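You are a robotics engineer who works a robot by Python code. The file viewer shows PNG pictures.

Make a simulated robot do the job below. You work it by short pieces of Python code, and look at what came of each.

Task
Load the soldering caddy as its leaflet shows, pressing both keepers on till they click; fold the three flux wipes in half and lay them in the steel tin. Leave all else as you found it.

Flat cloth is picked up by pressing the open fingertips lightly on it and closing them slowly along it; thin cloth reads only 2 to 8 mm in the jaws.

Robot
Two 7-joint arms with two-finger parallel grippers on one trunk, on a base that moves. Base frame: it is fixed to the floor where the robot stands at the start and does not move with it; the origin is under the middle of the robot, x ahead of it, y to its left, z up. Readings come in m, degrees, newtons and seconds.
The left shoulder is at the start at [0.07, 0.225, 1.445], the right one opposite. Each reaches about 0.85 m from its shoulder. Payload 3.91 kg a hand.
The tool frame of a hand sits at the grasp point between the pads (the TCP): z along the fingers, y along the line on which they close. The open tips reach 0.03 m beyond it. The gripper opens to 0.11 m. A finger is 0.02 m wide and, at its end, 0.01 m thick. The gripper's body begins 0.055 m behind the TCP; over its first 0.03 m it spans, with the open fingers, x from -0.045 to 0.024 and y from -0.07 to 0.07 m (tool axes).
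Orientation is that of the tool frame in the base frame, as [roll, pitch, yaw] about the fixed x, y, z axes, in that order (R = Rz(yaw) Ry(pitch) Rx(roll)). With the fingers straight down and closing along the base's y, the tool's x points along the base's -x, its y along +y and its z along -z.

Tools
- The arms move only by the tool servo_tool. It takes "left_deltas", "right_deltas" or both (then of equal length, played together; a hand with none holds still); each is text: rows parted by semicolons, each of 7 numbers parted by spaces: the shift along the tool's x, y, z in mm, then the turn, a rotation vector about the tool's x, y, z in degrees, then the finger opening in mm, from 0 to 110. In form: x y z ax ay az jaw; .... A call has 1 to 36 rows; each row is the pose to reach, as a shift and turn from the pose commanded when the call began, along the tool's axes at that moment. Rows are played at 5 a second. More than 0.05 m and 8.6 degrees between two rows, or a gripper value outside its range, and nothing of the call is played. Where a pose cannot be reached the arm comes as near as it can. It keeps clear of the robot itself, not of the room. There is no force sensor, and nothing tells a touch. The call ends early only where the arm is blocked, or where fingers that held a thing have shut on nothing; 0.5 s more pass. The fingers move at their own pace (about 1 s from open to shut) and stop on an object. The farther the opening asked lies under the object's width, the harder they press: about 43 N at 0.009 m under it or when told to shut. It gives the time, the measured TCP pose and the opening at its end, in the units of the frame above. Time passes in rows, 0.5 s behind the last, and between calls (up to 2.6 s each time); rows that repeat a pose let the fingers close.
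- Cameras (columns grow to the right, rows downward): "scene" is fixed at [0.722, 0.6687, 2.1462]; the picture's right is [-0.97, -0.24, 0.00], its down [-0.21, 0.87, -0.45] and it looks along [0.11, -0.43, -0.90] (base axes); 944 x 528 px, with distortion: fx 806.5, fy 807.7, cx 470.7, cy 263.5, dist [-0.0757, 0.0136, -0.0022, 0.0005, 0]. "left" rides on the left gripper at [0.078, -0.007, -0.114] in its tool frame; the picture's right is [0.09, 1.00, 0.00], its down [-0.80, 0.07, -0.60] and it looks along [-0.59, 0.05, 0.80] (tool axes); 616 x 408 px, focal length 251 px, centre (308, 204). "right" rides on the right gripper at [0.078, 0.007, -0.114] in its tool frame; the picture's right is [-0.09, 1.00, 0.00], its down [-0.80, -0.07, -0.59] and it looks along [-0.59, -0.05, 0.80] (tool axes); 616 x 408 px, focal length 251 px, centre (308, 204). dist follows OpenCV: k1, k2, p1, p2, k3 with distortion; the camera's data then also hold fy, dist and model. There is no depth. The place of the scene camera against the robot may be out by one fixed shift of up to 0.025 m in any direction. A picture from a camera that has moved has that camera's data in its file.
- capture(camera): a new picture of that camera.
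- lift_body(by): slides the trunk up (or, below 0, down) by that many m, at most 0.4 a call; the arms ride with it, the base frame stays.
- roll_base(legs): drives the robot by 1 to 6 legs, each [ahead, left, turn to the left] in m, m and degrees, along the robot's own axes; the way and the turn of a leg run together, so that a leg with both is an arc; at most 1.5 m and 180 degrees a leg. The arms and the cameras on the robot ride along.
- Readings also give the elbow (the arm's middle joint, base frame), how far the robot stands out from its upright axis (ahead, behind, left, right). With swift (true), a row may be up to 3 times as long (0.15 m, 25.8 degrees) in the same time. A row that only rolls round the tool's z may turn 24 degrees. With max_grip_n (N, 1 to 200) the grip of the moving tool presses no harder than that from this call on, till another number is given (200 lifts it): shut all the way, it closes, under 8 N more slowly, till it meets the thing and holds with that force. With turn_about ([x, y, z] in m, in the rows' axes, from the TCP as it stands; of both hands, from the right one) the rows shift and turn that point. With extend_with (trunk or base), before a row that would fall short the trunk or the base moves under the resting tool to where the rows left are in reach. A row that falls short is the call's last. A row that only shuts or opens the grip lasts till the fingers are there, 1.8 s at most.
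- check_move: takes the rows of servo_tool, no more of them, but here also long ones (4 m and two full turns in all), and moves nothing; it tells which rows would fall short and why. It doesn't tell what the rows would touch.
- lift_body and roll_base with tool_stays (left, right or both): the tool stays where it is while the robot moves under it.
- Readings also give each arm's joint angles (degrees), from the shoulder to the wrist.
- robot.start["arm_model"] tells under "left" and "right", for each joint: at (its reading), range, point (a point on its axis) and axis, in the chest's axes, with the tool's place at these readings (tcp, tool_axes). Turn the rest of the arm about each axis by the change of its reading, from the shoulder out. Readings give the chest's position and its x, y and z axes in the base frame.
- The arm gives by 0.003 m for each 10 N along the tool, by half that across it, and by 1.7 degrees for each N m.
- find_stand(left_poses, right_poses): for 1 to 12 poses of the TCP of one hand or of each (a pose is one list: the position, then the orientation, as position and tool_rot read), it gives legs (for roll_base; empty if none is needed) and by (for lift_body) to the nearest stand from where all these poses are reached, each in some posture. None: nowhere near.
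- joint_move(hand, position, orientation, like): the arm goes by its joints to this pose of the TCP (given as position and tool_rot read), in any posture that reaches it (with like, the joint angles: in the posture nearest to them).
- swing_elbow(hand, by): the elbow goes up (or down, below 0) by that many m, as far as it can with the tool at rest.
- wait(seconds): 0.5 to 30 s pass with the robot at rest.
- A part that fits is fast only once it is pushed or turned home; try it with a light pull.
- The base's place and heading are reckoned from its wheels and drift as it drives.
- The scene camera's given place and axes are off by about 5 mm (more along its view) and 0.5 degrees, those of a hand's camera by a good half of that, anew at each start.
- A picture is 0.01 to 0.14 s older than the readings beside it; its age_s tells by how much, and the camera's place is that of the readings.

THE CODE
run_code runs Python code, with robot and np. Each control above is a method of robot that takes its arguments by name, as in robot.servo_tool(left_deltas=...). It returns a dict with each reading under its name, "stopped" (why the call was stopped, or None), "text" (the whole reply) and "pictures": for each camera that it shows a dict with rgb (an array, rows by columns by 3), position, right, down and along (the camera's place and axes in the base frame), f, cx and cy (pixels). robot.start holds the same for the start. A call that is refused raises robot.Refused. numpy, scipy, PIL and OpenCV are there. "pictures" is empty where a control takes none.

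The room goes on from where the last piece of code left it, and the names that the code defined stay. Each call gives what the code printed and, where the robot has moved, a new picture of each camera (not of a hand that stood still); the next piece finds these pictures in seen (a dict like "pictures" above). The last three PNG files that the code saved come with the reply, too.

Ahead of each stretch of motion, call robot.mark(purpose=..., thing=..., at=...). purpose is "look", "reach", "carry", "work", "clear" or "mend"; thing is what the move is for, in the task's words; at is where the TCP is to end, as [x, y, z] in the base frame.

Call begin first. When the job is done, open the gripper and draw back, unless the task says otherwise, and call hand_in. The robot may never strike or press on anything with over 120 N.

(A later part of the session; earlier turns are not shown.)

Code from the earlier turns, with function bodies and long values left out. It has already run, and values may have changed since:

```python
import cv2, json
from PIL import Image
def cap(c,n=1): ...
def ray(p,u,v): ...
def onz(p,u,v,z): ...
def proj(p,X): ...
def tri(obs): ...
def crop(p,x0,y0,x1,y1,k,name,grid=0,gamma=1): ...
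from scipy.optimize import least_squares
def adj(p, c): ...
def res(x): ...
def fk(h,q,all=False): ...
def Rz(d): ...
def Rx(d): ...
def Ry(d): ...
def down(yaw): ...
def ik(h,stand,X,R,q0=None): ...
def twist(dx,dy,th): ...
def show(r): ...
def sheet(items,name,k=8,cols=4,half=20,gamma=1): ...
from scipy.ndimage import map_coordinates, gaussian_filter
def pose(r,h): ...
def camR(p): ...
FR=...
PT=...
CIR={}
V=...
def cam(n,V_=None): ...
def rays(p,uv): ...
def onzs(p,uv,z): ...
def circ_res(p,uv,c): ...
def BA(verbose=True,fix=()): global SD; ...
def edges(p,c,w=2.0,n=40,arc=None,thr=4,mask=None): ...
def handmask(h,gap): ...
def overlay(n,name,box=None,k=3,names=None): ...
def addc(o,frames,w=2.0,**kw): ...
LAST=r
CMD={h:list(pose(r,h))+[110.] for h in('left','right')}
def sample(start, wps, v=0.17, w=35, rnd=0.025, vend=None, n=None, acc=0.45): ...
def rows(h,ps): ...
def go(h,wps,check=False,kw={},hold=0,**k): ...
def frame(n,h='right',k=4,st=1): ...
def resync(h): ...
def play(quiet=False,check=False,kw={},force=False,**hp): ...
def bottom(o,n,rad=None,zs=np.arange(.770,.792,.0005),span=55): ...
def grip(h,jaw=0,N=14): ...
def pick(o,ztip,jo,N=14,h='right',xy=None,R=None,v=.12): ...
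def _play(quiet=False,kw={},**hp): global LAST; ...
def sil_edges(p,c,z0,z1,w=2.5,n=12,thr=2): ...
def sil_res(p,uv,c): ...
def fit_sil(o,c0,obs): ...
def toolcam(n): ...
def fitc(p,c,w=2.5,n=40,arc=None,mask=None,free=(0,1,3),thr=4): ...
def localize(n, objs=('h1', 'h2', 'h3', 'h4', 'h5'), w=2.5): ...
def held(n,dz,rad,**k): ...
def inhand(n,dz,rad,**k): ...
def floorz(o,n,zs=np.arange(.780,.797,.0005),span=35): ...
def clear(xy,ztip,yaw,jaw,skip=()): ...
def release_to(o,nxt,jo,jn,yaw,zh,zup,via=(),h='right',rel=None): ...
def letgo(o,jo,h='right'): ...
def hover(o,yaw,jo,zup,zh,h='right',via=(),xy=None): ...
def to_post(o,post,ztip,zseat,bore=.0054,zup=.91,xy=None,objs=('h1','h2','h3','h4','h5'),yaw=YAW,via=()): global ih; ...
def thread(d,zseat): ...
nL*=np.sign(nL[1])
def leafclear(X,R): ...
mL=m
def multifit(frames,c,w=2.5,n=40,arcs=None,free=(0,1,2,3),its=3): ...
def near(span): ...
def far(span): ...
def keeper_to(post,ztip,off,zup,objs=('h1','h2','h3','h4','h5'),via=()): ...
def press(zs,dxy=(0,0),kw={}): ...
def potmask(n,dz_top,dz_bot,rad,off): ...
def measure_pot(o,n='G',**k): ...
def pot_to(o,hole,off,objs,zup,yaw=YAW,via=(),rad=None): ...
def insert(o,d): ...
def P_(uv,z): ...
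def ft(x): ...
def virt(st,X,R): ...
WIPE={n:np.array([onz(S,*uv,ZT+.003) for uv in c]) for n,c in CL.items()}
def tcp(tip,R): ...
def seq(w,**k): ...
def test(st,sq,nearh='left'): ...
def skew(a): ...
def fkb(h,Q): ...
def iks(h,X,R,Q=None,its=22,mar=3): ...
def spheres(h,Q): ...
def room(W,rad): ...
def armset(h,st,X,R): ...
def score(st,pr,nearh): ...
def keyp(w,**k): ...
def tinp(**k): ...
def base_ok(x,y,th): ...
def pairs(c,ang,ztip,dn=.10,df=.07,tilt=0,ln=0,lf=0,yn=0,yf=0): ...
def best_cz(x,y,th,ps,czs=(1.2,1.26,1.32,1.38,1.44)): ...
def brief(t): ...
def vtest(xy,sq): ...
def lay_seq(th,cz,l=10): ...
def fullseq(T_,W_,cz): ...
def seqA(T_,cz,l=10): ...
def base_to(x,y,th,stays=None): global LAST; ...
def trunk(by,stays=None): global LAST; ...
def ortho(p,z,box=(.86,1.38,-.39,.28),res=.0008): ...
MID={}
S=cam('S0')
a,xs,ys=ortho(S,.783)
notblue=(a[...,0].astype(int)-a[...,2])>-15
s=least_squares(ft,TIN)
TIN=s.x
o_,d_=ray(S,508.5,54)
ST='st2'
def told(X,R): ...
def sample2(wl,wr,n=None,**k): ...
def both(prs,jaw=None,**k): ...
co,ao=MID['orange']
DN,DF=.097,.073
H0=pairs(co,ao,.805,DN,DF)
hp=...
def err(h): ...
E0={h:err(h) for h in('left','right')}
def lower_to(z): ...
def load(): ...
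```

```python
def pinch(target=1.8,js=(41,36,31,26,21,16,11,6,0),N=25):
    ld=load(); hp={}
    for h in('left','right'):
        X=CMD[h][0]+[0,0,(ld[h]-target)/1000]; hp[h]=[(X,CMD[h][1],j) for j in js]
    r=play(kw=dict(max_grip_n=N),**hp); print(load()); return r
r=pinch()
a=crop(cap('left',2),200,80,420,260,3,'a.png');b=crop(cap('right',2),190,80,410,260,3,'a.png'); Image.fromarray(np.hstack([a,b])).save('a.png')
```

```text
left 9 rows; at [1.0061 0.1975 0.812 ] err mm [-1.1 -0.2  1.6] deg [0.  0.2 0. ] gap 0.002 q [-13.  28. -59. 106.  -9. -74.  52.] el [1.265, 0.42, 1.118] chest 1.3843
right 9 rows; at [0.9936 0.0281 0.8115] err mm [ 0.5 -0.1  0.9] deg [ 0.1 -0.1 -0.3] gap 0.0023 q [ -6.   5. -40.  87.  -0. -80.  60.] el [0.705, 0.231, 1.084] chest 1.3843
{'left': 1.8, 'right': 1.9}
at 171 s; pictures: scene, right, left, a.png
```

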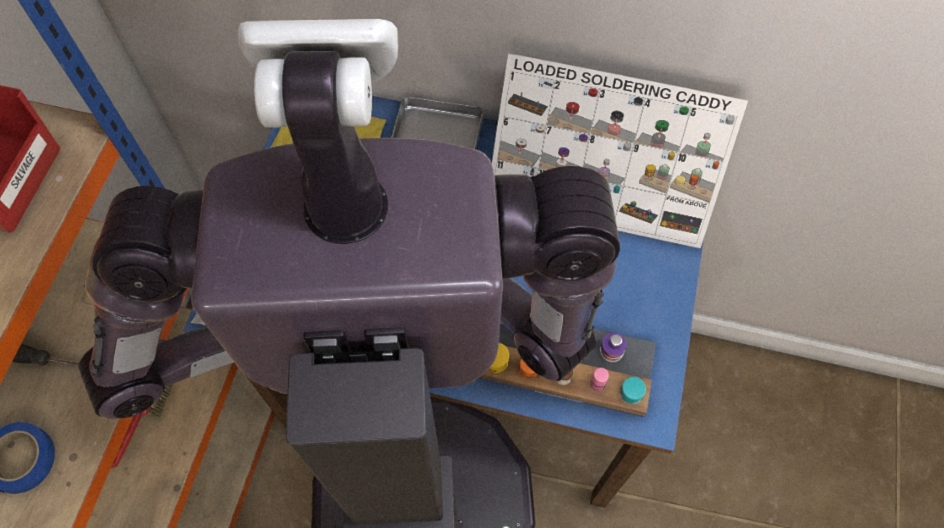

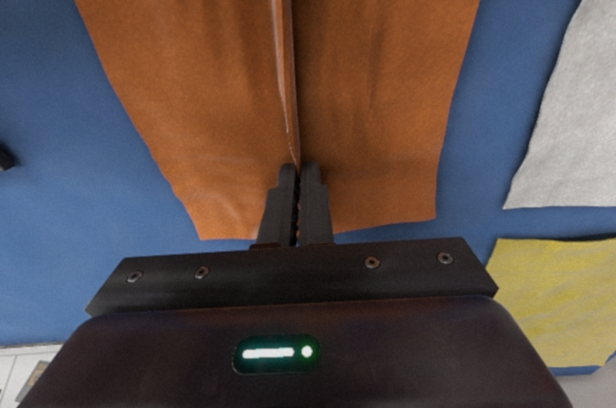

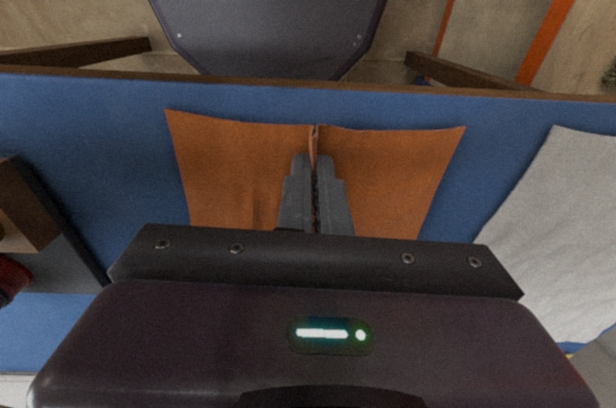

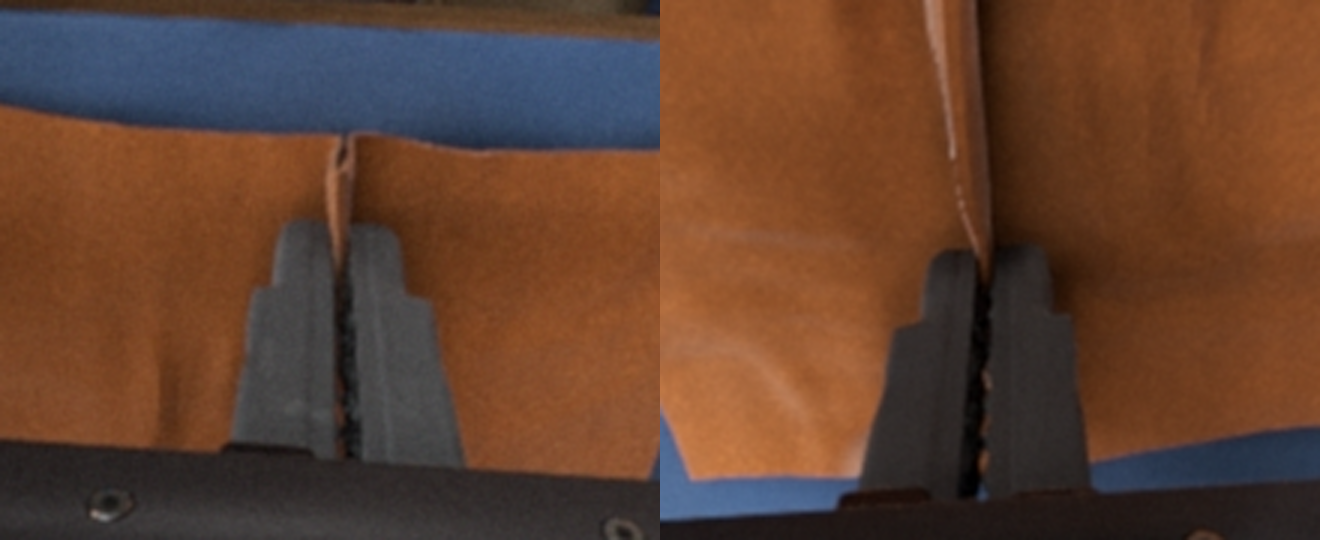

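```python
robot.mark(purpose='work',thing='orange flux wipe: fold in half by lifting its midline',at=[1.0,-.02,.945])
hp=both([pairs(co,ao,.86,DN-.001,DF-.001),pairs(co+[.012,-.045],ao+1,.915,DN-.001,DF-.001,ln=3,lf=3)],0,v=.09,acc=.25,rnd=.03)
r=play(**hp)
frame('R25',st=2); frame('L25','left',st=2)
a=crop(cam('L25'),200,30,420,260,3,'a.png');b=crop(cam('R25'),190,0,410,230,3,'a.png'); Image.fromarray(np.hstack([a,b])).save('a.png')
```

```text
left 11 rows; at [1.0175 0.1537 0.9448] err mm [-0.2  0.3 -0.2] deg [0.1 0.2 0. ] gap 0.0023 q [-21.  24. -46. 127. -12. -93.  43.] el [1.238, 0.449, 1.118] chest 1.3843
right 11 rows; at [ 1.0067 -0.0137  0.9443] err mm [-0.   0.5 -0.7] deg [ 0.2  0.1 -0.2] gap 0.0023 q [  -1.    4.  -39.  104.   -0. -100.   58.] el [0.717, 0.206, 1.084] chest 1.3843
at 174 s; pictures: scene, right, left, a.png
```

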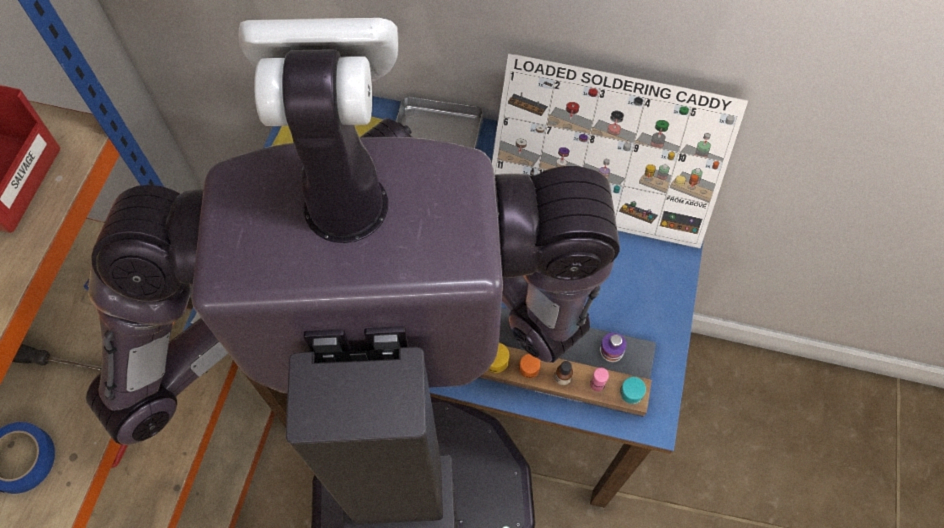

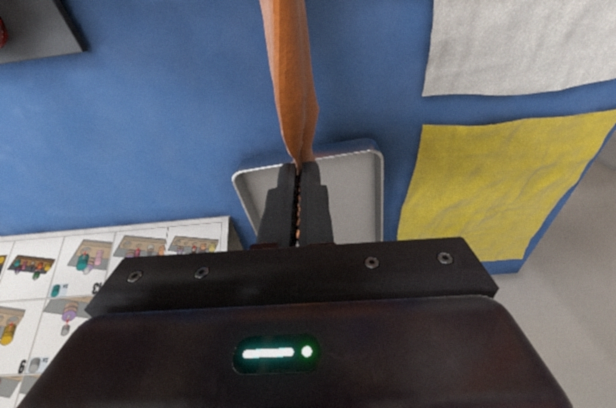

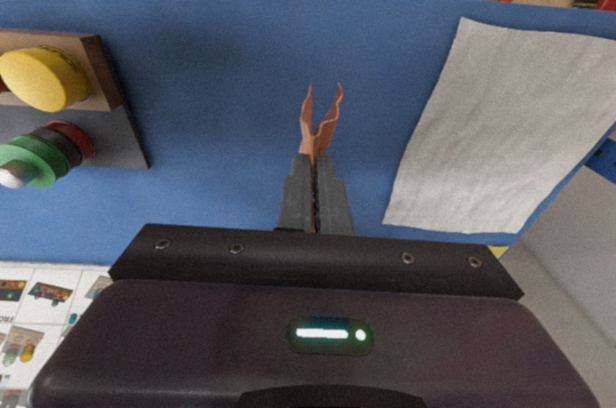

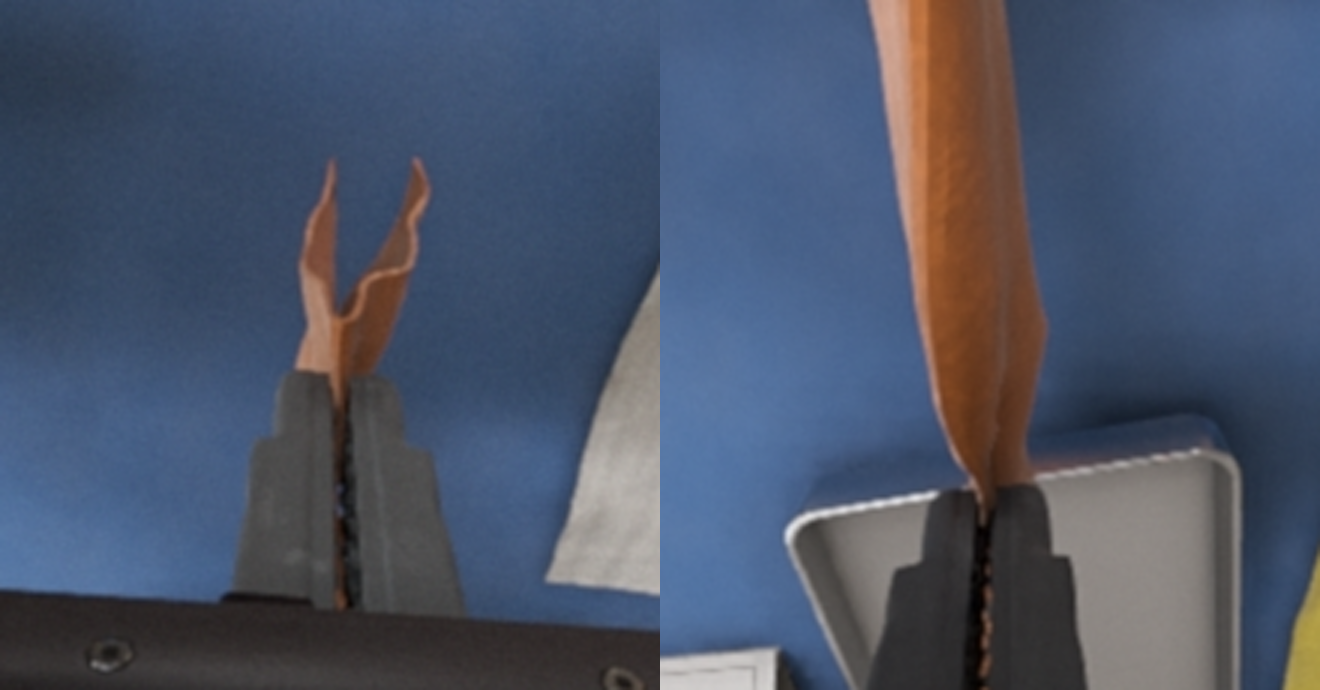

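```python
YT=-.2040; AT=1.5; LN=9
def tinpair(x,z,y=YT,l=LN,dn=None,df=None): return pairs([x,y],AT,z,(dn or DN)-.001,(df or DF)-.001,ln=l,lf=l)
def rowsfor(prs,jaws):
    return dict(left=[(*told(*p[0]),j) for p,j in zip(prs,jaws)],right=[(*told(*p[1]),j) for p,j in zip(prs,jaws)])
carry=[pairs([1.045,-.10],-1,.915,DN-.001,DF-.001,ln=7,lf=7),tinpair(1.060,.912),tinpair(1.062,.885)]
lay=[tinpair(1.061,.870),tinpair(1.038,.852),tinpair(.997,.813),tinpair(.973,.7915)]
out=[tinpair(.953,.811),tinpair(.955,.85)]
allp=carry+lay+out
print(play(check=True,**rowsfor(allp,[0]*len(allp))))
robot.mark(purpose='carry',thing='orange flux wipe',at=[float(a) for a in lay[-1][1][0]])
r=play(**both(carry,0,v=.11,acc=.2,rnd=.02))
frame('R26',st=2); frame('L26','left',st=2)
```

```text
every row is in reach
left 16 rows; at [ 1.0613 -0.1018  0.9145] err mm [-0.1  1.  -0.1] deg [ 0.1 -0.1  0. ] gap 0.0023 q [  8.  -1. -29.  88. -10. -87.  26.] el [1.157, 0.278, 1.09] chest 1.3843
right 16 rows; at [ 1.066  -0.2703  0.9145] err mm [-0.3  0.5 -0.1] deg [ 0.2 -0.2  0.1] gap 0.0023 q [ 42. -12. -23.  39.  -4. -74.  42.] el [0.841, 0.037, 1.179] chest 1.3843
at 179 s; pictures: scene, right, left
```

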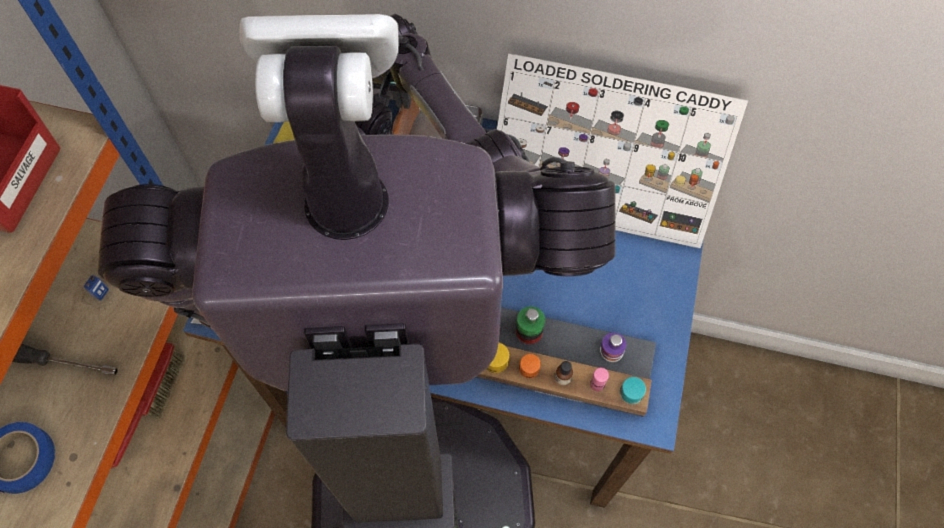

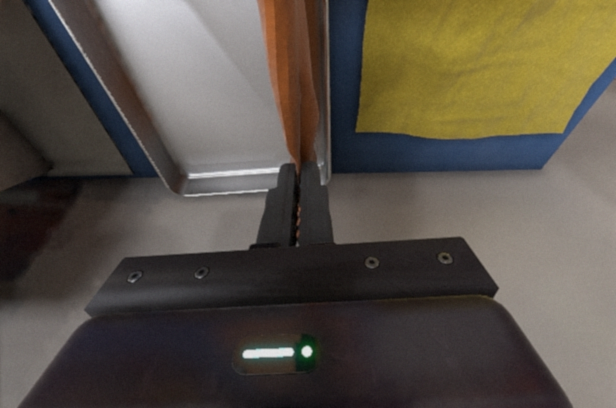

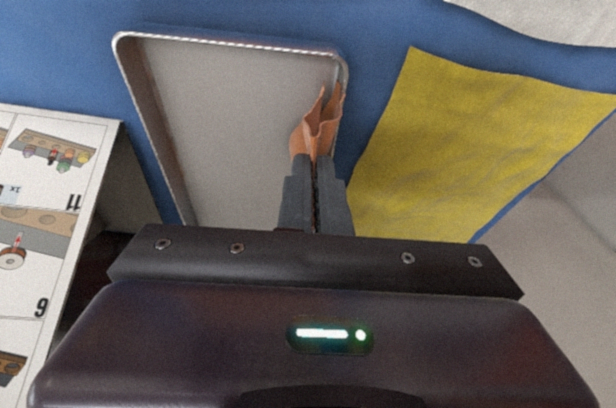

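```python
a=crop(cam('L26'),230,30,400,200,4,'a.png')
E0={h:err(h) for h in('left','right')}
r=play(**both(lay,0,v=.06,acc=.15,rnd=.012)); print(load())
frame('R27',st=2); frame('L27','left',st=2)
b=crop(cam('L27'),260,60,430,230,4,'a.png'); Image.fromarray(np.hstack([a,b])).save('a.png')
```

```text
left 14 rows; at [ 0.9723 -0.1023  0.8211] err mm [-0.1  0.8 -0. ] deg [ 0.1 -0.1  0. ] gap 0.0023 q [ 15.  -6. -44.  64.  -5. -71.  36.] el [1.137, 0.238, 1.101] chest 1.3841
right 14 rows; at [ 0.9764 -0.2708  0.8203] err mm [-0.9  0.3 -0.8] deg [ 0.2 -0.2  0.1] gap 0.0023 q [ 37.  -4. -21.  33.  -9. -61.  41.] el [0.798, 0.04, 1.157] chest 1.3841
{'left': 0.1, 'right': -0.7}
at 183 s; pictures: scene, right, left, a.png
```

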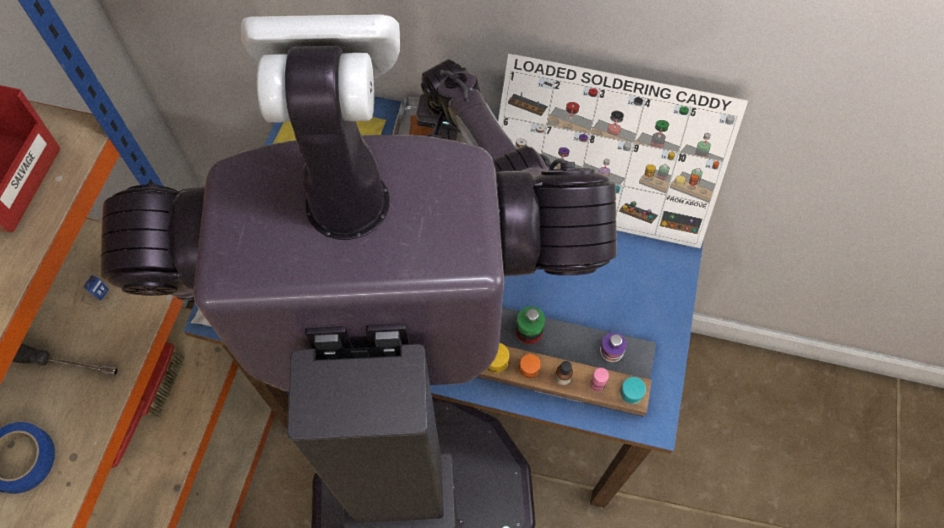

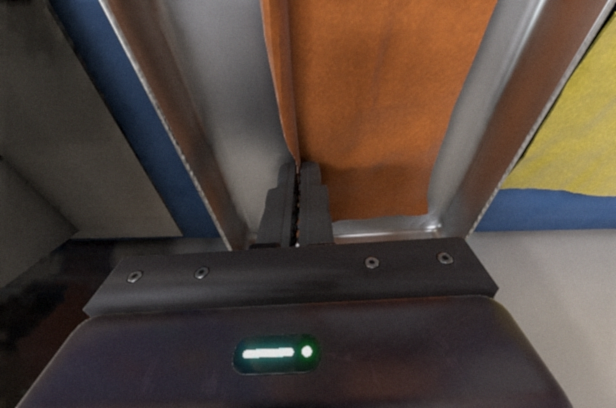

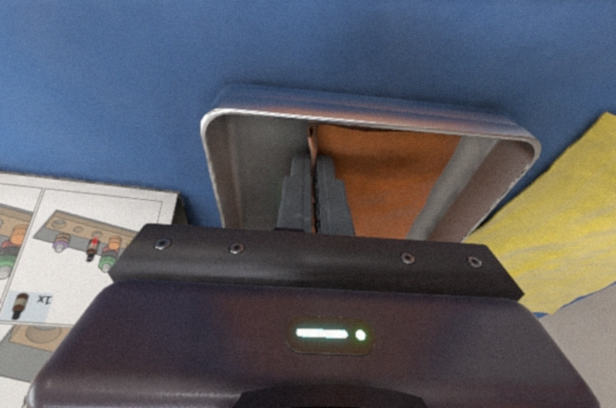

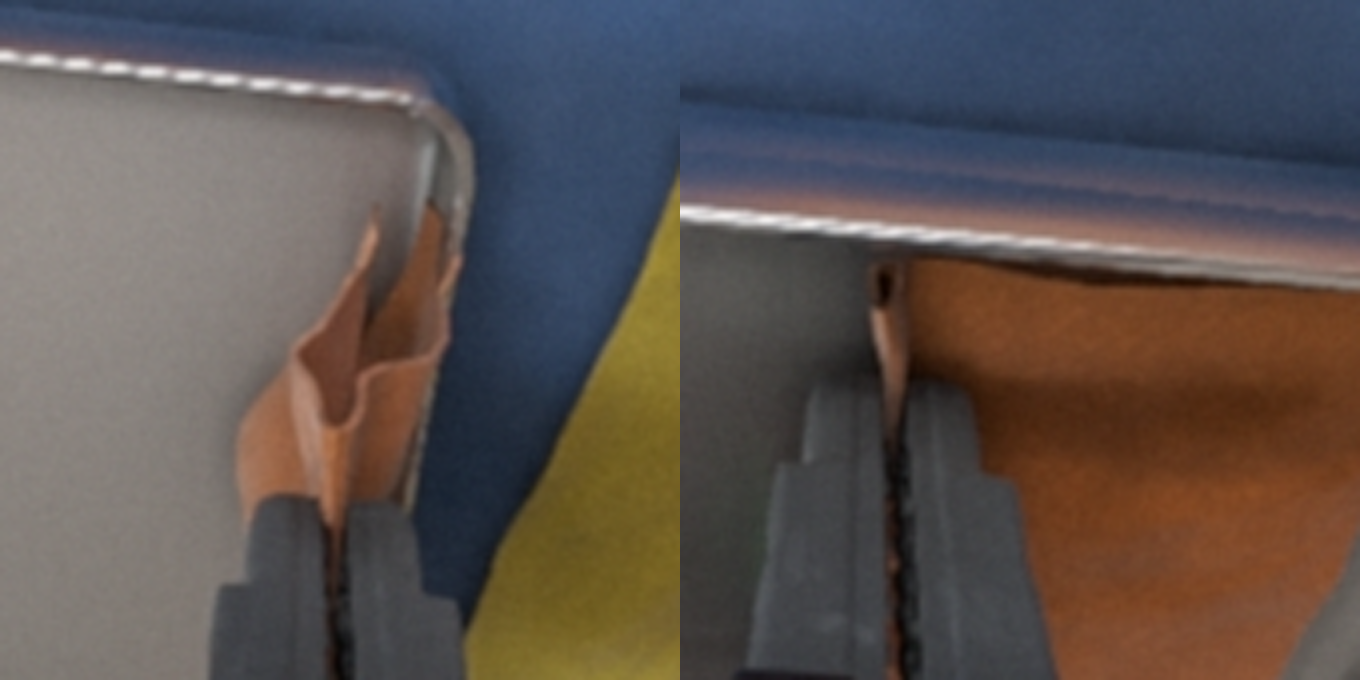

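```python
robot.mark(purpose='clear',thing='orange flux wipe',at=[.965,-.27,.88])
def release(z0,x0=.973):
    play(quiet=True,**{h:[(CMD[h][0],CMD[h][1],14)] for h in('left','right')})
    return play(**both([tinpair(x0-.012,z0+.005),tinpair(x0-.022,z0+.02),tinpair(x0-.018,z0+.045),tinpair(x0+.005,.865)],[14,14,14,30],v=.06,acc=.2,rnd=.006))
r=release(.7915)
frame('R28',st=2); frame('L28','left',st=2)
Image.fromarray(np.hstack([ortho(cam(n),.787,box=(.88,1.13,-.39,-.02),res=.0005)[0] for n in('L28','R28')])).save('a.png')
```

```text
left 10 rows; at [ 0.9773 -0.1024  0.8939] err mm [-0.1  0.7 -0.7] deg [ 0.2 -0.1 -0.1] gap 0.0287 q [ 12.  -4. -41.  79.  -7. -83.  35.] el [1.141, 0.251, 1.096] chest 1.3841
right 10 rows; at [ 0.9824 -0.2703  0.8942] err mm [ 0.1  0.7 -0.4] deg [-0.1 -0.   0.2] gap 0.0284 q [ 31.  -2. -19.  54. -12. -76.  43.] el [0.783, 0.059, 1.139] chest 1.3841
at 186 s; pictures: scene, right, left, a.png
```

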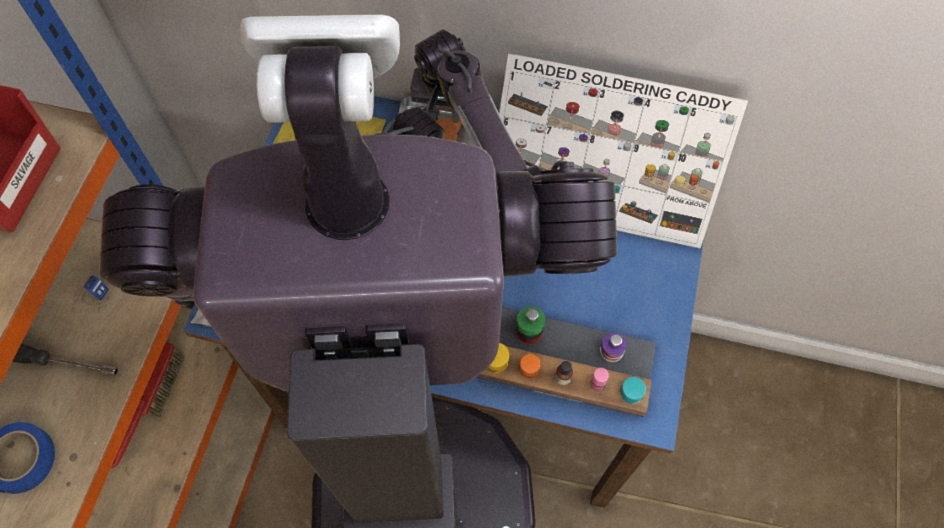

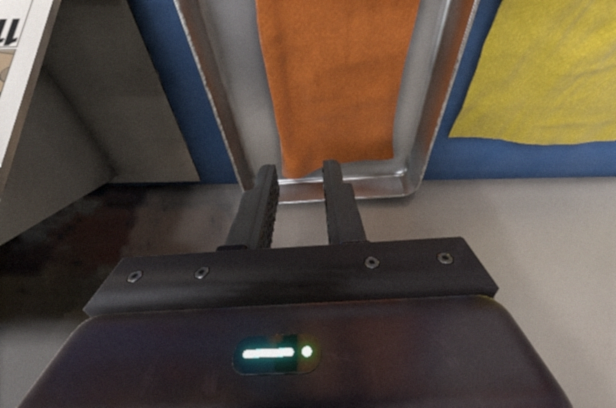

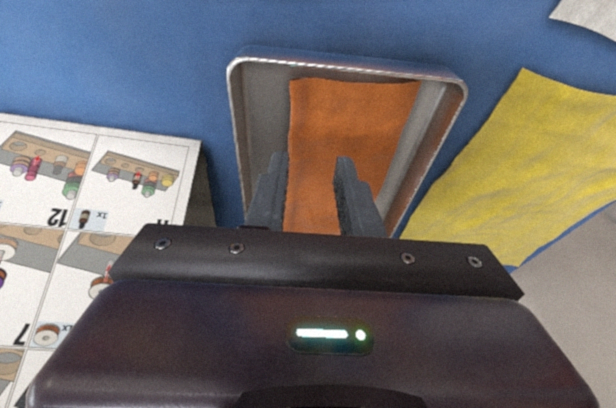

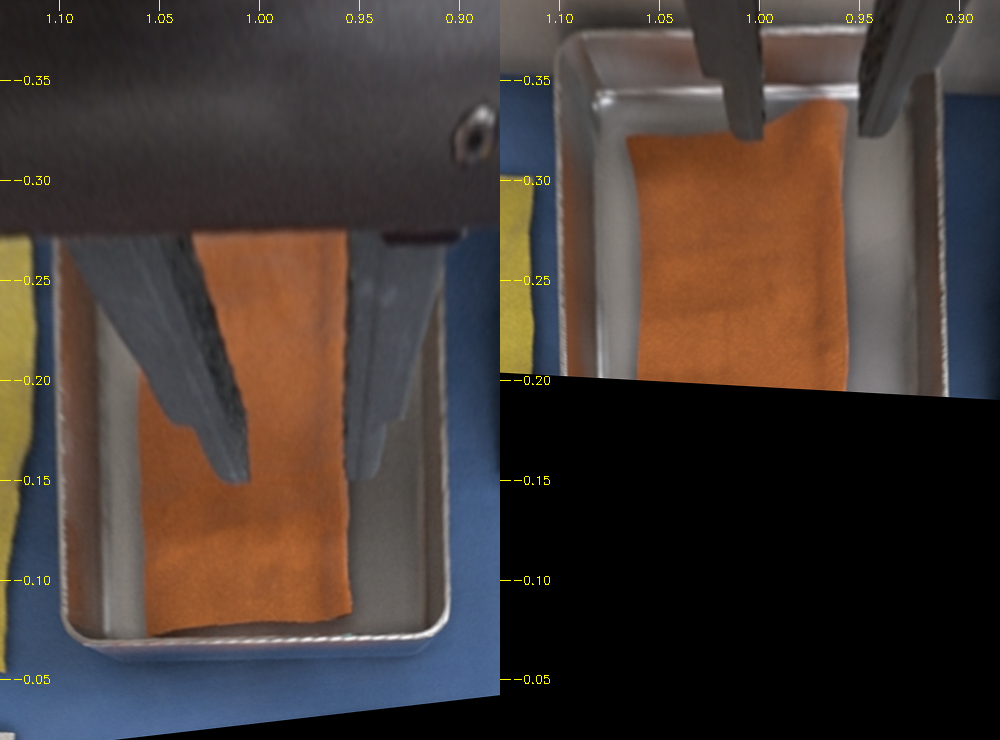

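```python
def curstand():
    c=LAST['chest position']; return (c[0],c[1],float(np.degrees(np.arctan2(LAST['chest axes'][0][1],LAST['chest axes'][0][0]))),c[2])
CUR=curstand(); TS=CUR[:3]; print(CUR)
def vtest(sq):
    hp={'left':[],'right':[]}
    for s4,p in sq:
        hp['left'].append((*virt(s4,*told(*p[0])),20)); hp['right'].append((*virt(s4,*told(*p[1])),20))
    return play(check=True,**hp)
cw,aw=MID['white']; cy,ay=MID['yellow']
def seqW(Wst,cz=1.384):
    W4=(*Wst,cz); T4=(*TS,cz)
    return [(W4,pairs([1.24,-.02],5,.85,DN,DF,ln=4,lf=4)),(W4,pairs(cw,aw,.81,DN,DF)),(W4,pairs(cw,aw,.78,DN,DF)),(W4,pairs(cw,aw,.86,DN,DF)),(T4,pairs([1.05,-.07],-8,.915,DN,DF,ln=6,lf=6)),(T4,tinpair(1.06,.915))]+[(T4,p) for p in lay+out]
def seqY(Wst,cz,l=0):
    W4=(*Wst,cz); T4=(*TS,cz)
    return [(W4,pairs(cy,ay,.82,DN,DF,ln=l,lf=l)),(W4,pairs(cy,ay,.78,DN,DF,ln=l,lf=l)),(W4,pairs(cy,ay,.86,DN,DF,ln=l,lf=l)),(T4,pairs([1.01,-.17],-10,.915,DN,DF,ln=8,lf=8)),(T4,tinpair(1.06,.915))]+[(T4,p) for p in lay+out]
for Wst in[(.92,.343,-50),(.95,.345,-50),(.97,.345,-54),(.95,.36,-46),(.93,.35,-44)]:
    print('white',Wst,brief(vtest(seqW(Wst))))
for Wst in[(.97,.335,-54),(.99,.33,-56),(.98,.33,-50),(1.0,.335,-52)]:
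    for cz in(1.384,1.36,1.335): print('yellow',Wst,cz,brief(vtest(seqY(Wst,cz))))
```

```text
(0.9196, 0.3405, -74.97705019949487, 1.3841)
white (0.92, 0.343, -50) every row is in reach
white (0.95, 0.345, -50) every row is in reach
white (0.97, 0.345, -54) every row is in reach
white (0.95, 0.36, -46) every row is in reach
white (0.93, 0.35, -44) every row is in reach
yellow (0.97, 0.335, -54) 1.384 right: row 2 (row 2: the arm is stretched; short by 0.041 m and 0.0 degrees
yellow (0.97, 0.335, -54) 1.36 right: row 2 (row 2: the arm is stretched; short by 0.02 m and 0.0 degrees
yellow (0.97, 0.335, -54) 1.335 every row is in reach
yellow (0.99, 0.33, -56) 1.384 right: row 2 (row 2: the arm is stretched; short by 0.028 m and 0.0 degrees
yellow (0.99, 0.33, -56) 1.36 right: row 2 (row 2: the arm is stretched; short by 0.004 m and 0.0 degrees
yellow (0.99, 0.33, -56) 1.335 every row is in reach
yellow (0.98, 0.33, -50) 1.384 left: row 2 (row 2: the arm would meet the robot's body; short by 0.029 m and 0.0 degrees
yellow (0.98, 0.33, -50) 1.36 left: row 4 (row 4: the arm would meet the robot's body; short by 0.068 m and 13.0 degrees | right: row 4 (row 4: the arm would meet the other arm; short by 0.026 m and 4.0 degrees
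yellow (0.98, 0.33, -50) 1.335 every row is in reach
yellow (1.0, 0.335, -52) 1.384 left: row 2, 4 (row 2: the arm would meet the robot's body; short by 0.02 m and 0.0 degrees
yellow (1.0, 0.335, -52) 1.36 every row is in reach
yellow (1.0, 0.335, -52) 1.335 every row is in reach
at 186 s; pictures: scene
```

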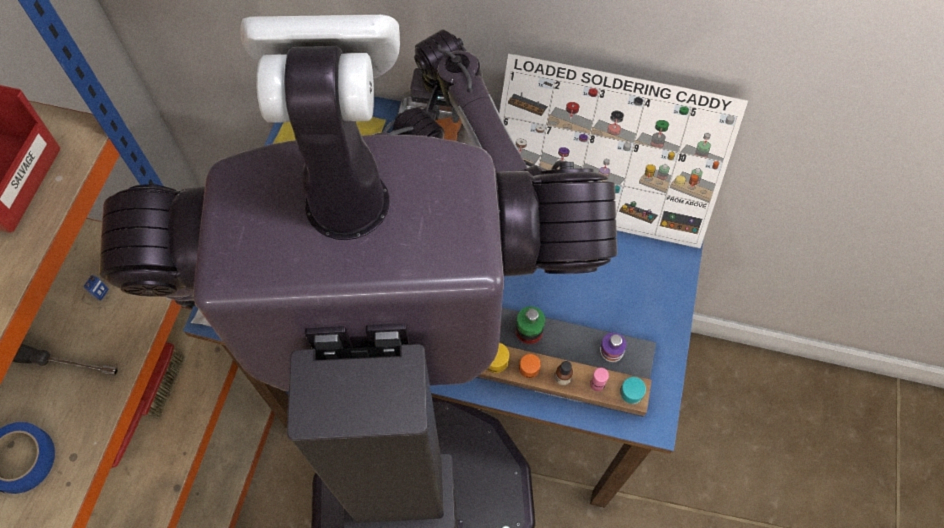

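```python
robot.mark(purpose='reach',thing='white flux wipe',at=[1.231,.018,.81])
r=base_to(.928,.343,-50)
V['st3']=V['st2'].copy(); ST='st3'
frame('R29',st=3); frame('L29','left',st=3)
Image.fromarray(np.hstack([ortho(cam(n),.782,box=(.98,1.40,-.39,.12),res=.0007)[0] for n in('L29','R29')])).save('a.png')
it=[]
for n in('R29','L29'):
    for k_ in('W2','Y3','W1','Y4'):
        uv=proj(cam(n),V['p_'+k_])[0]
        if 5<uv[0]<610 and 5<uv[1]<400 and not FR[n]['mask'][int(uv[1]),int(uv[0])]: print(n,k_,np.round(uv,1)); it.append((cam(n),*uv))
sheet(it,'b.png',k=9,half=18,cols=4)
```

```text
{'stopped': None, 'left_position': [1.1706, -0.0321, 0.8942], 'left_finger_gap': 0.0287, 'left_elbow': [1.168, 0.357, 1.096], 'right_position': [1.2462, -0.1824, 0.8941], 'right_finger_gap': 0.0284, 'right_elbow': [0.926, 0.031, 1.139], 'robot x, y, heading': [0.9286, 0.3496, -49.6], 'chest position': [0.9289, 0.3434, 1.3841]}
L29 W2 [274.8  67.5]
L29 Y3 [263.5 103. ]
L29 W1 [436.7 186.8]
L29 Y4 [419.2 206.1]
at 188 s; pictures: scene, right, left, a.png, t.png, b.png
```

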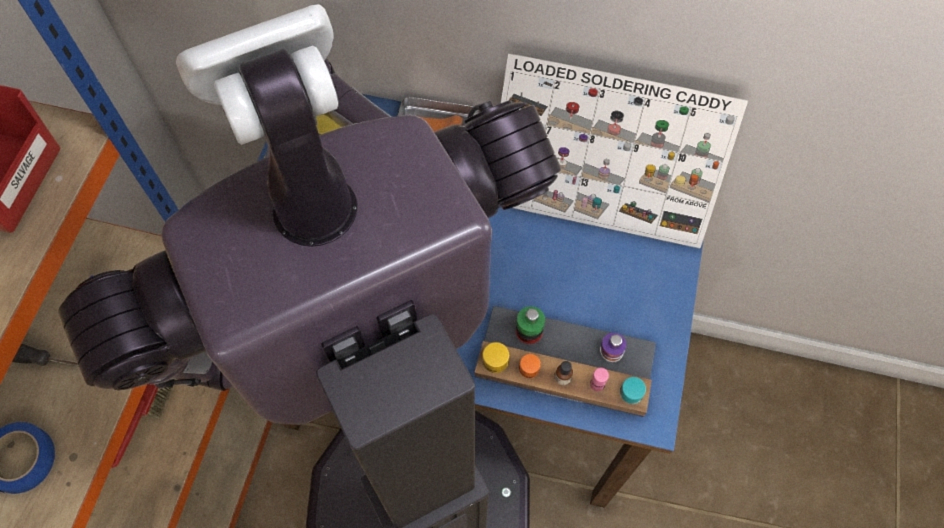

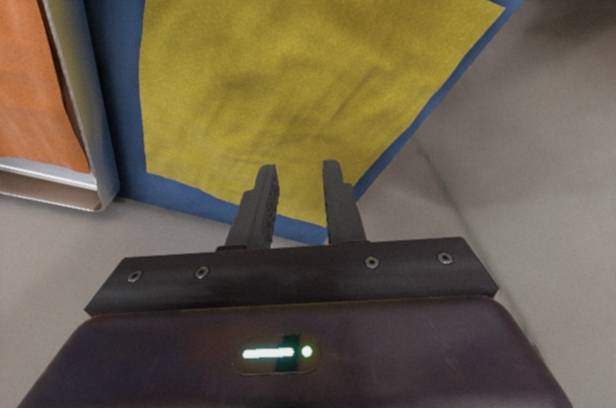

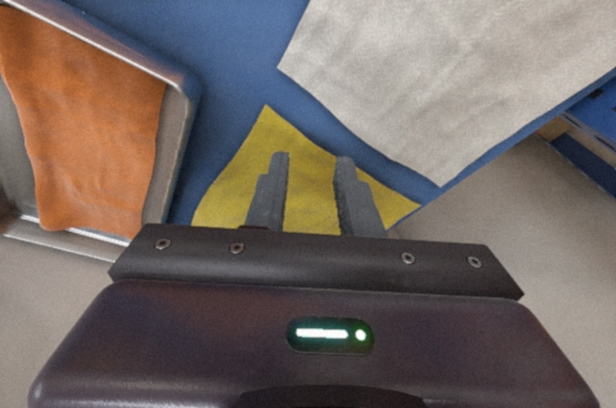

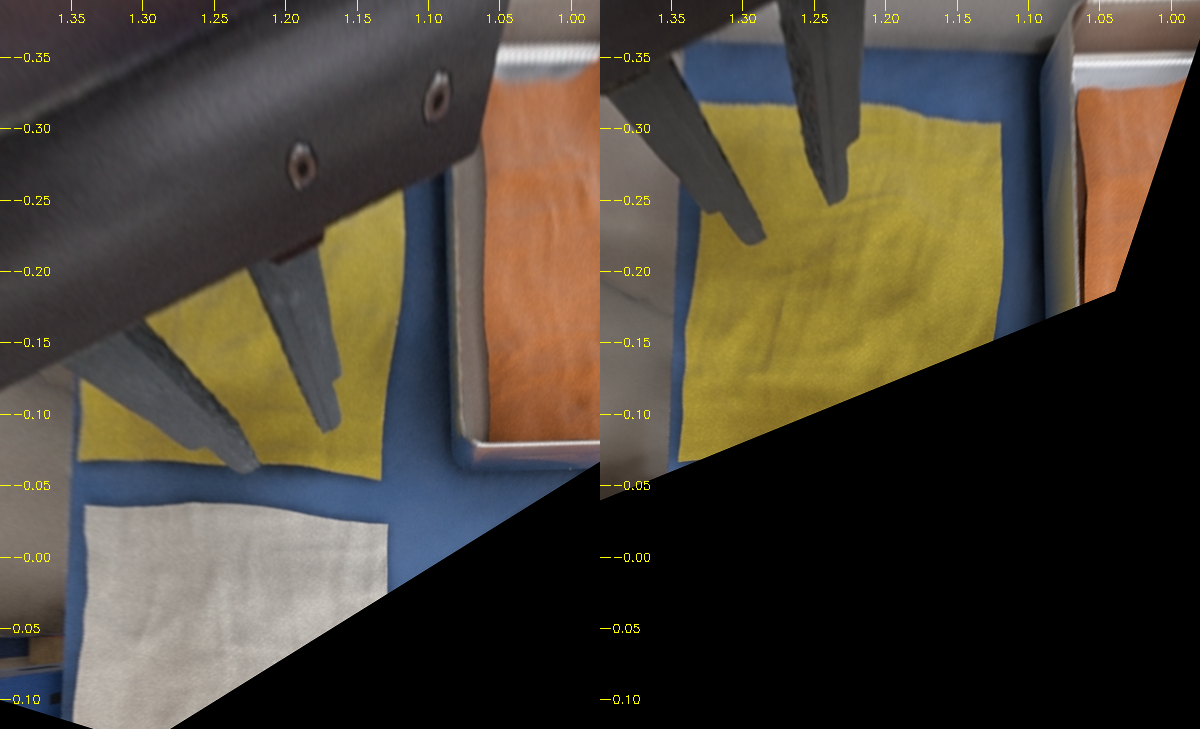

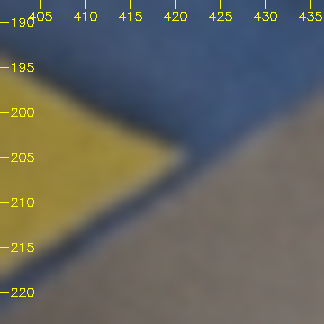

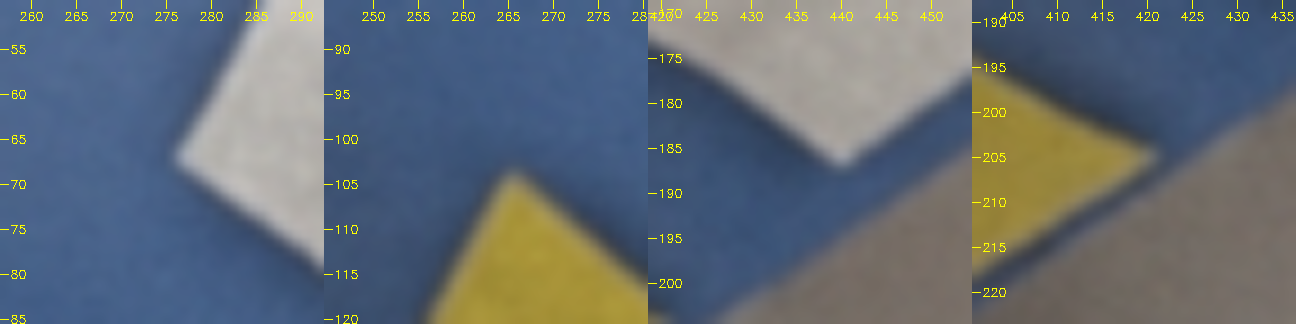

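```python
def drift(st,obs):
    x0=V[st].copy()
    def f(x):
        V[st]=x; return np.r_[np.concatenate([(proj(cam(n),V['p_'+k_])[0]-uv)/1.0 for n,k_,uv in obs]),(x-x0)/[.005,.005,.006]]
    s=least_squares(f,x0.copy(),x_scale=.001); V[st]=s.x; print(st,np.round(s.x*1000,1),np.round(s.fun,1))
drift('st3',[('L29','W2',(275.7,67.3)),('L29','Y3',(265.5,103.2)),('L29','W1',(440,187.5)),('L29','Y4',(421.7,204.7))])
resync('left'); resync('right')
hp=both([pairs([1.232,.04],0,.85,DN,DF,ln=2,lf=2),pairs(cw,aw,.83,DN,DF),pairs(cw,aw,.80,DN,DF)],46,v=.14,rnd=.02)
r=play(**hp)
frame('R30',st=3); frame('L30','left',st=3)
Image.fromarray(np.hstack([ortho(cam(n),.782,box=(1.08,1.39,-.1,.28),res=.0005)[0] for n in('L30','R30')])).save('a.png')
def midcheck(n,h):
    # cloth edges left and right of the hand, along its closing line
    p=cam(n); X,R=pose(LAST,h); x,y,a=V[ST]; Q=Rz(np.degrees(a)); X=Q@(X-[.8,0,0])+[.8+x,y,0]; u=Q@R[:,1]; s_=np.arange(-.125,.125,.0005)
    uv=proj(p,np.c_[X[0]+s_*u[0],X[1]+s_*u[1],0*s_+.782]); g=np.stack([map_coordinates(p['f32'][:,:,k],[uv[:,1],uv[:,0]],order=1) for k in range(3)],1)
    blue=(g[:,2]-g[:,0])>12; i=len(s_)//2; lo=np.where(blue&(s_<-.085))[0]; hi=np.where(blue&(s_>.085))[0]
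    return round(s_[lo[-1]]*1000,1),round(s_[hi[0]]*1000,1)
print(midcheck('L30','left'),midcheck('R30','right'))
```

```text
st3 [-2.7  1.2 -8.6] [ 1.   0.1 -0.1 -0.3 -1.  -1.3 -0.3  0.9 -0.2  0.2 -0.9]
left 12 rows; at [1.2469 0.1893 0.8302] err mm [ 0.4 -0.3  0.2] deg [-0.1  0.3 -0.2] gap 0.0458 q [-16.   9. -14. 100. -31. -80.   2.] el [1.136, 0.517, 1.094] chest 1.384
right 12 rows; at [1.2339 0.0198 0.829 ] err mm [ 0.2 -0.3 -1. ] deg [0.1 0.1 0.1] gap 0.0464 q [ 14.  -8. -32.  65.  -6. -80.  84.] el [0.894, 0.116, 1.1] chest 1.384
(np.float64(-104.5), np.float64(105.0)) (np.float64(-104.5), np.float64(106.5))
at 192 s; pictures: scene, right, left, a.png
```

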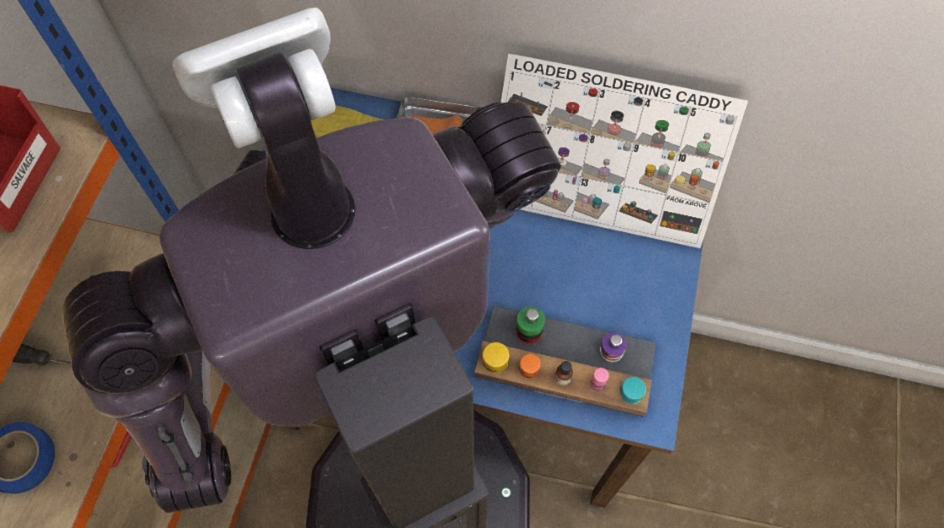

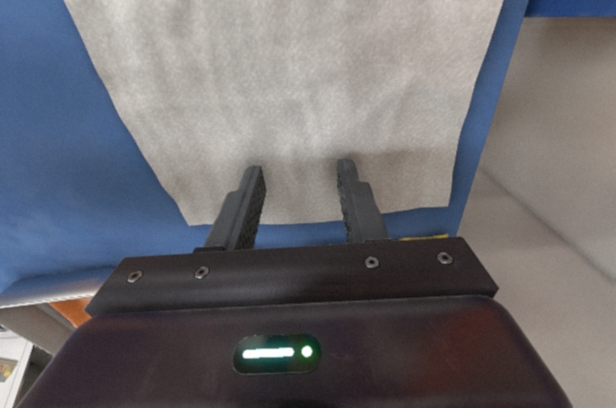

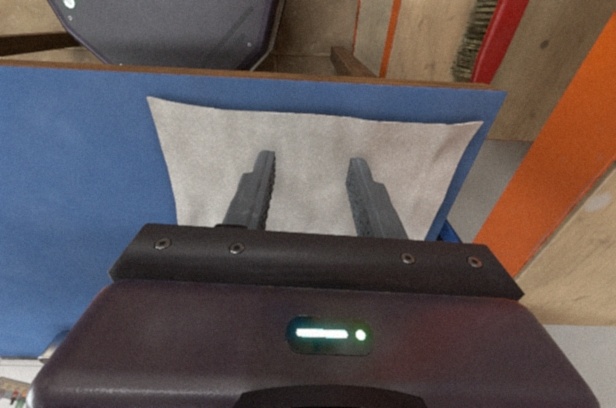

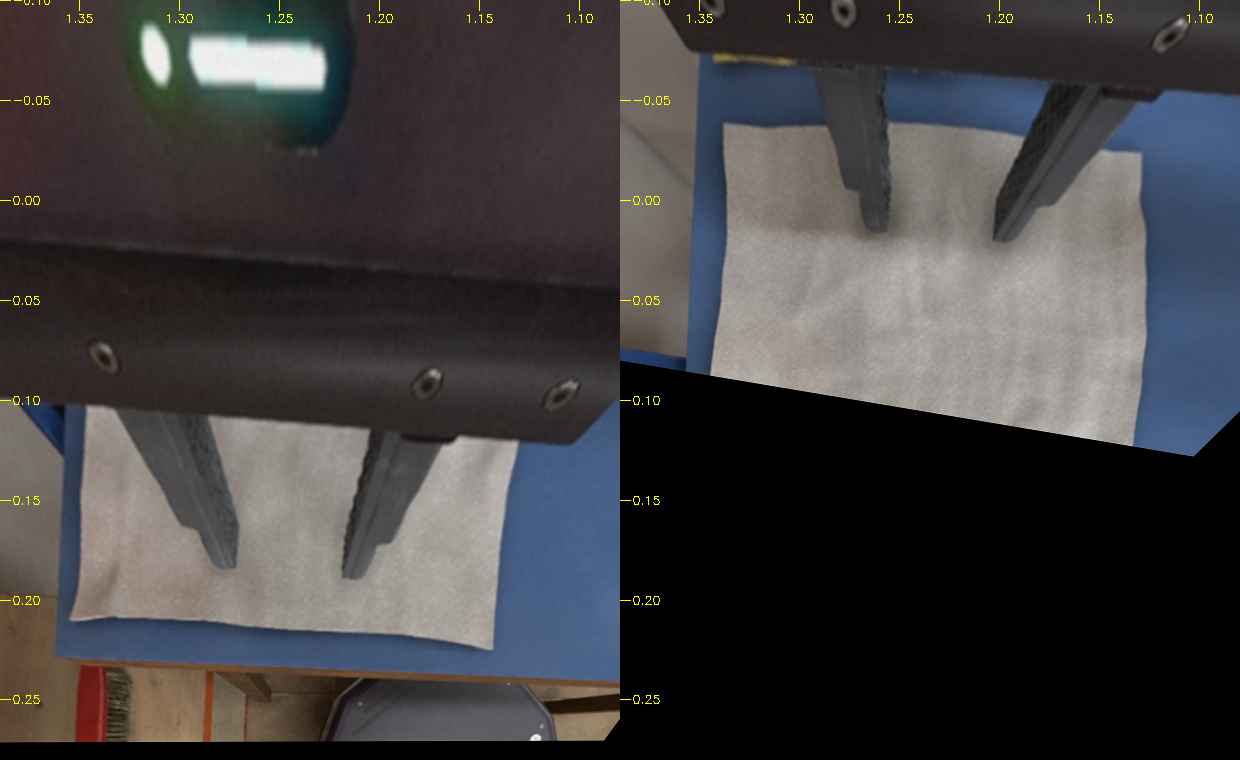

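```python
E0={h:err(h) for h in('left','right')}
robot.mark(purpose='work',thing='white flux wipe: pinch the midline',at=[1.234,.02,.811])
r=lower_to(.8098); ld=load(); print(ld)
assert all(.7<v<4 for v in ld.values())
r=pinch()
```

```text
left 5 rows; at [1.2474 0.1898 0.8118] err mm [0.9 0.2 2.2] deg [ 0.   0.1 -0.2] gap 0.0458 q [-14.  11. -17.  96. -29. -77.   3.] el [1.148, 0.517, 1.094] chest 1.3842
right 5 rows; at [1.2347 0.0199 0.8116] err mm [ 1.  -0.2  0.8] deg [-0.  -0.   0.1] gap 0.0461 q [ 15.  -8. -32.  60.  -6. -77.  83.] el [0.9, 0.114, 1.103] chest 1.3842
{'left': 2.0, 'right': 1.8}
left 9 rows; at [1.2469 0.1882 0.8118] err mm [ 0.4 -1.4  2. ] deg [-0.1  0.  -0.3] gap 0.0023 q [-14.  11. -17.  96. -29. -77.   3.] el [1.149, 0.516, 1.093] chest 1.3841
right 9 rows; at [1.2349 0.0198 0.8116] err mm [ 1.2 -0.3  0.8] deg [-0.  -0.2  0.2] gap 0.0023 q [ 15.  -8. -32.  60.  -6. -77.  83.] el [0.899, 0.114, 1.103] chest 1.3841
{'left': 1.8, 'right': 1.8}
at 201 s; pictures: scene, right, left
```

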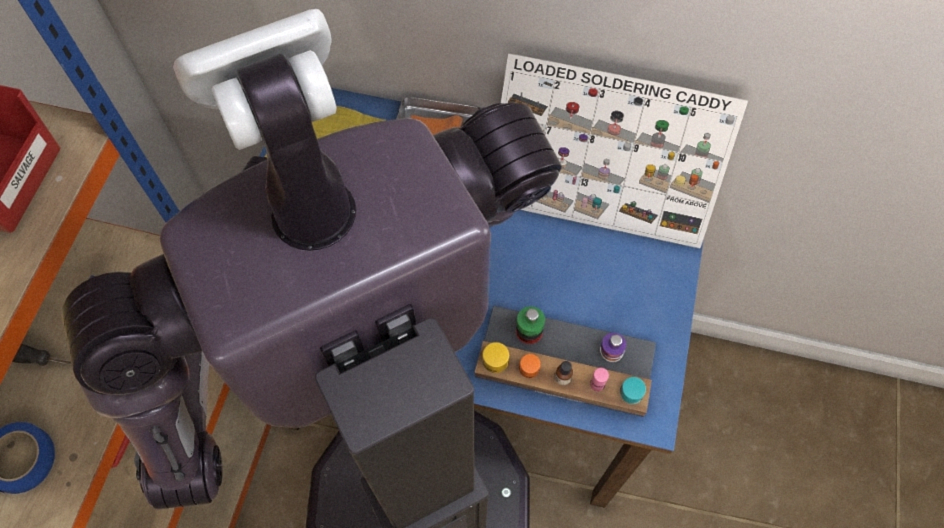

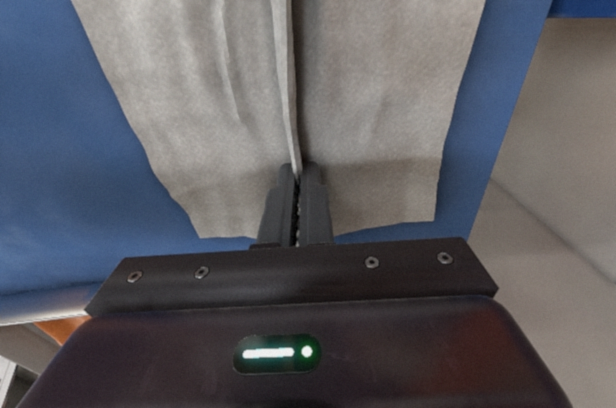

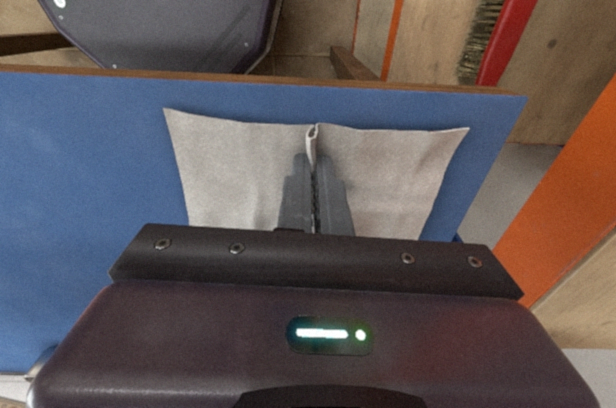

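```python
def fromT(pr):
    c=curstand(); a=c[2]-TS[2]; return [(Rz(a)@(X-[TS[0],TS[1],0])+[c[0],c[1],0],Rz(a)@R) for X,R in pr]
robot.mark(purpose='work',thing='white flux wipe: fold in half by lifting its midline',at=[1.25,-.06,.945])
hp=both([pairs(cw,aw,.865,DN-.001,DF-.001,ln=1,lf=1),fromT(pairs([1.05,-.08],-10,.917,DN-.001,DF-.001,ln=6,lf=6))],0,v=.09,acc=.25,rnd=.03)
r=play(**hp)
frame('L31','left',st=3); frame('R31',st=3)
a=crop(cam('L31'),200,30,420,260,3,'a.png');b=crop(cam('R31'),190,0,410,230,3,'a.png'); Image.fromarray(np.hstack([a,b])).save('a.png')
if min(r['left_finger_gap'],r['right_finger_gap'])>.0015:
    robot.mark(purpose='carry',thing='white flux wipe',at=[.977,-.271,.825])
    r=base_to(.918,.343,-75)
```

```text
left 12 rows; at [1.2026 0.1205 0.9466] err mm [ 0.7 -0.3 -0.2] deg [-0.   0.1 -0.1] gap 0.0023 q [-13.   3. -23. 114. -23. -95.  21.] el [1.118, 0.486, 1.088] chest 1.384
right 12 rows; at [ 1.2483 -0.0412  0.9461] err mm [ 0.7 -0.3 -0.7] deg [-0.2  0.  -0.2] gap 0.0023 q [ 18.  -6. -28.  80. -15. -95.  68.] el [0.901, 0.0901, 1.107] chest 1.384
{'stopped': None, 'left_position': [1.0639, 0.0205, 0.9465], 'left_finger_gap': 0.0023, 'left_elbow': [1.147, 0.386, 1.088], 'right_position': [1.0346, -0.1449, 0.9461], 'right_finger_gap': 0.0023, 'right_elbow': [0.779, 0.125, 1.107], 'robot x, y, heading': [0.9127, 0.3448, -75.6], 'chest position': [0.9168, 0.3423, 1.384]}
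at 208 s; pictures: scene, right, left, a.png
```

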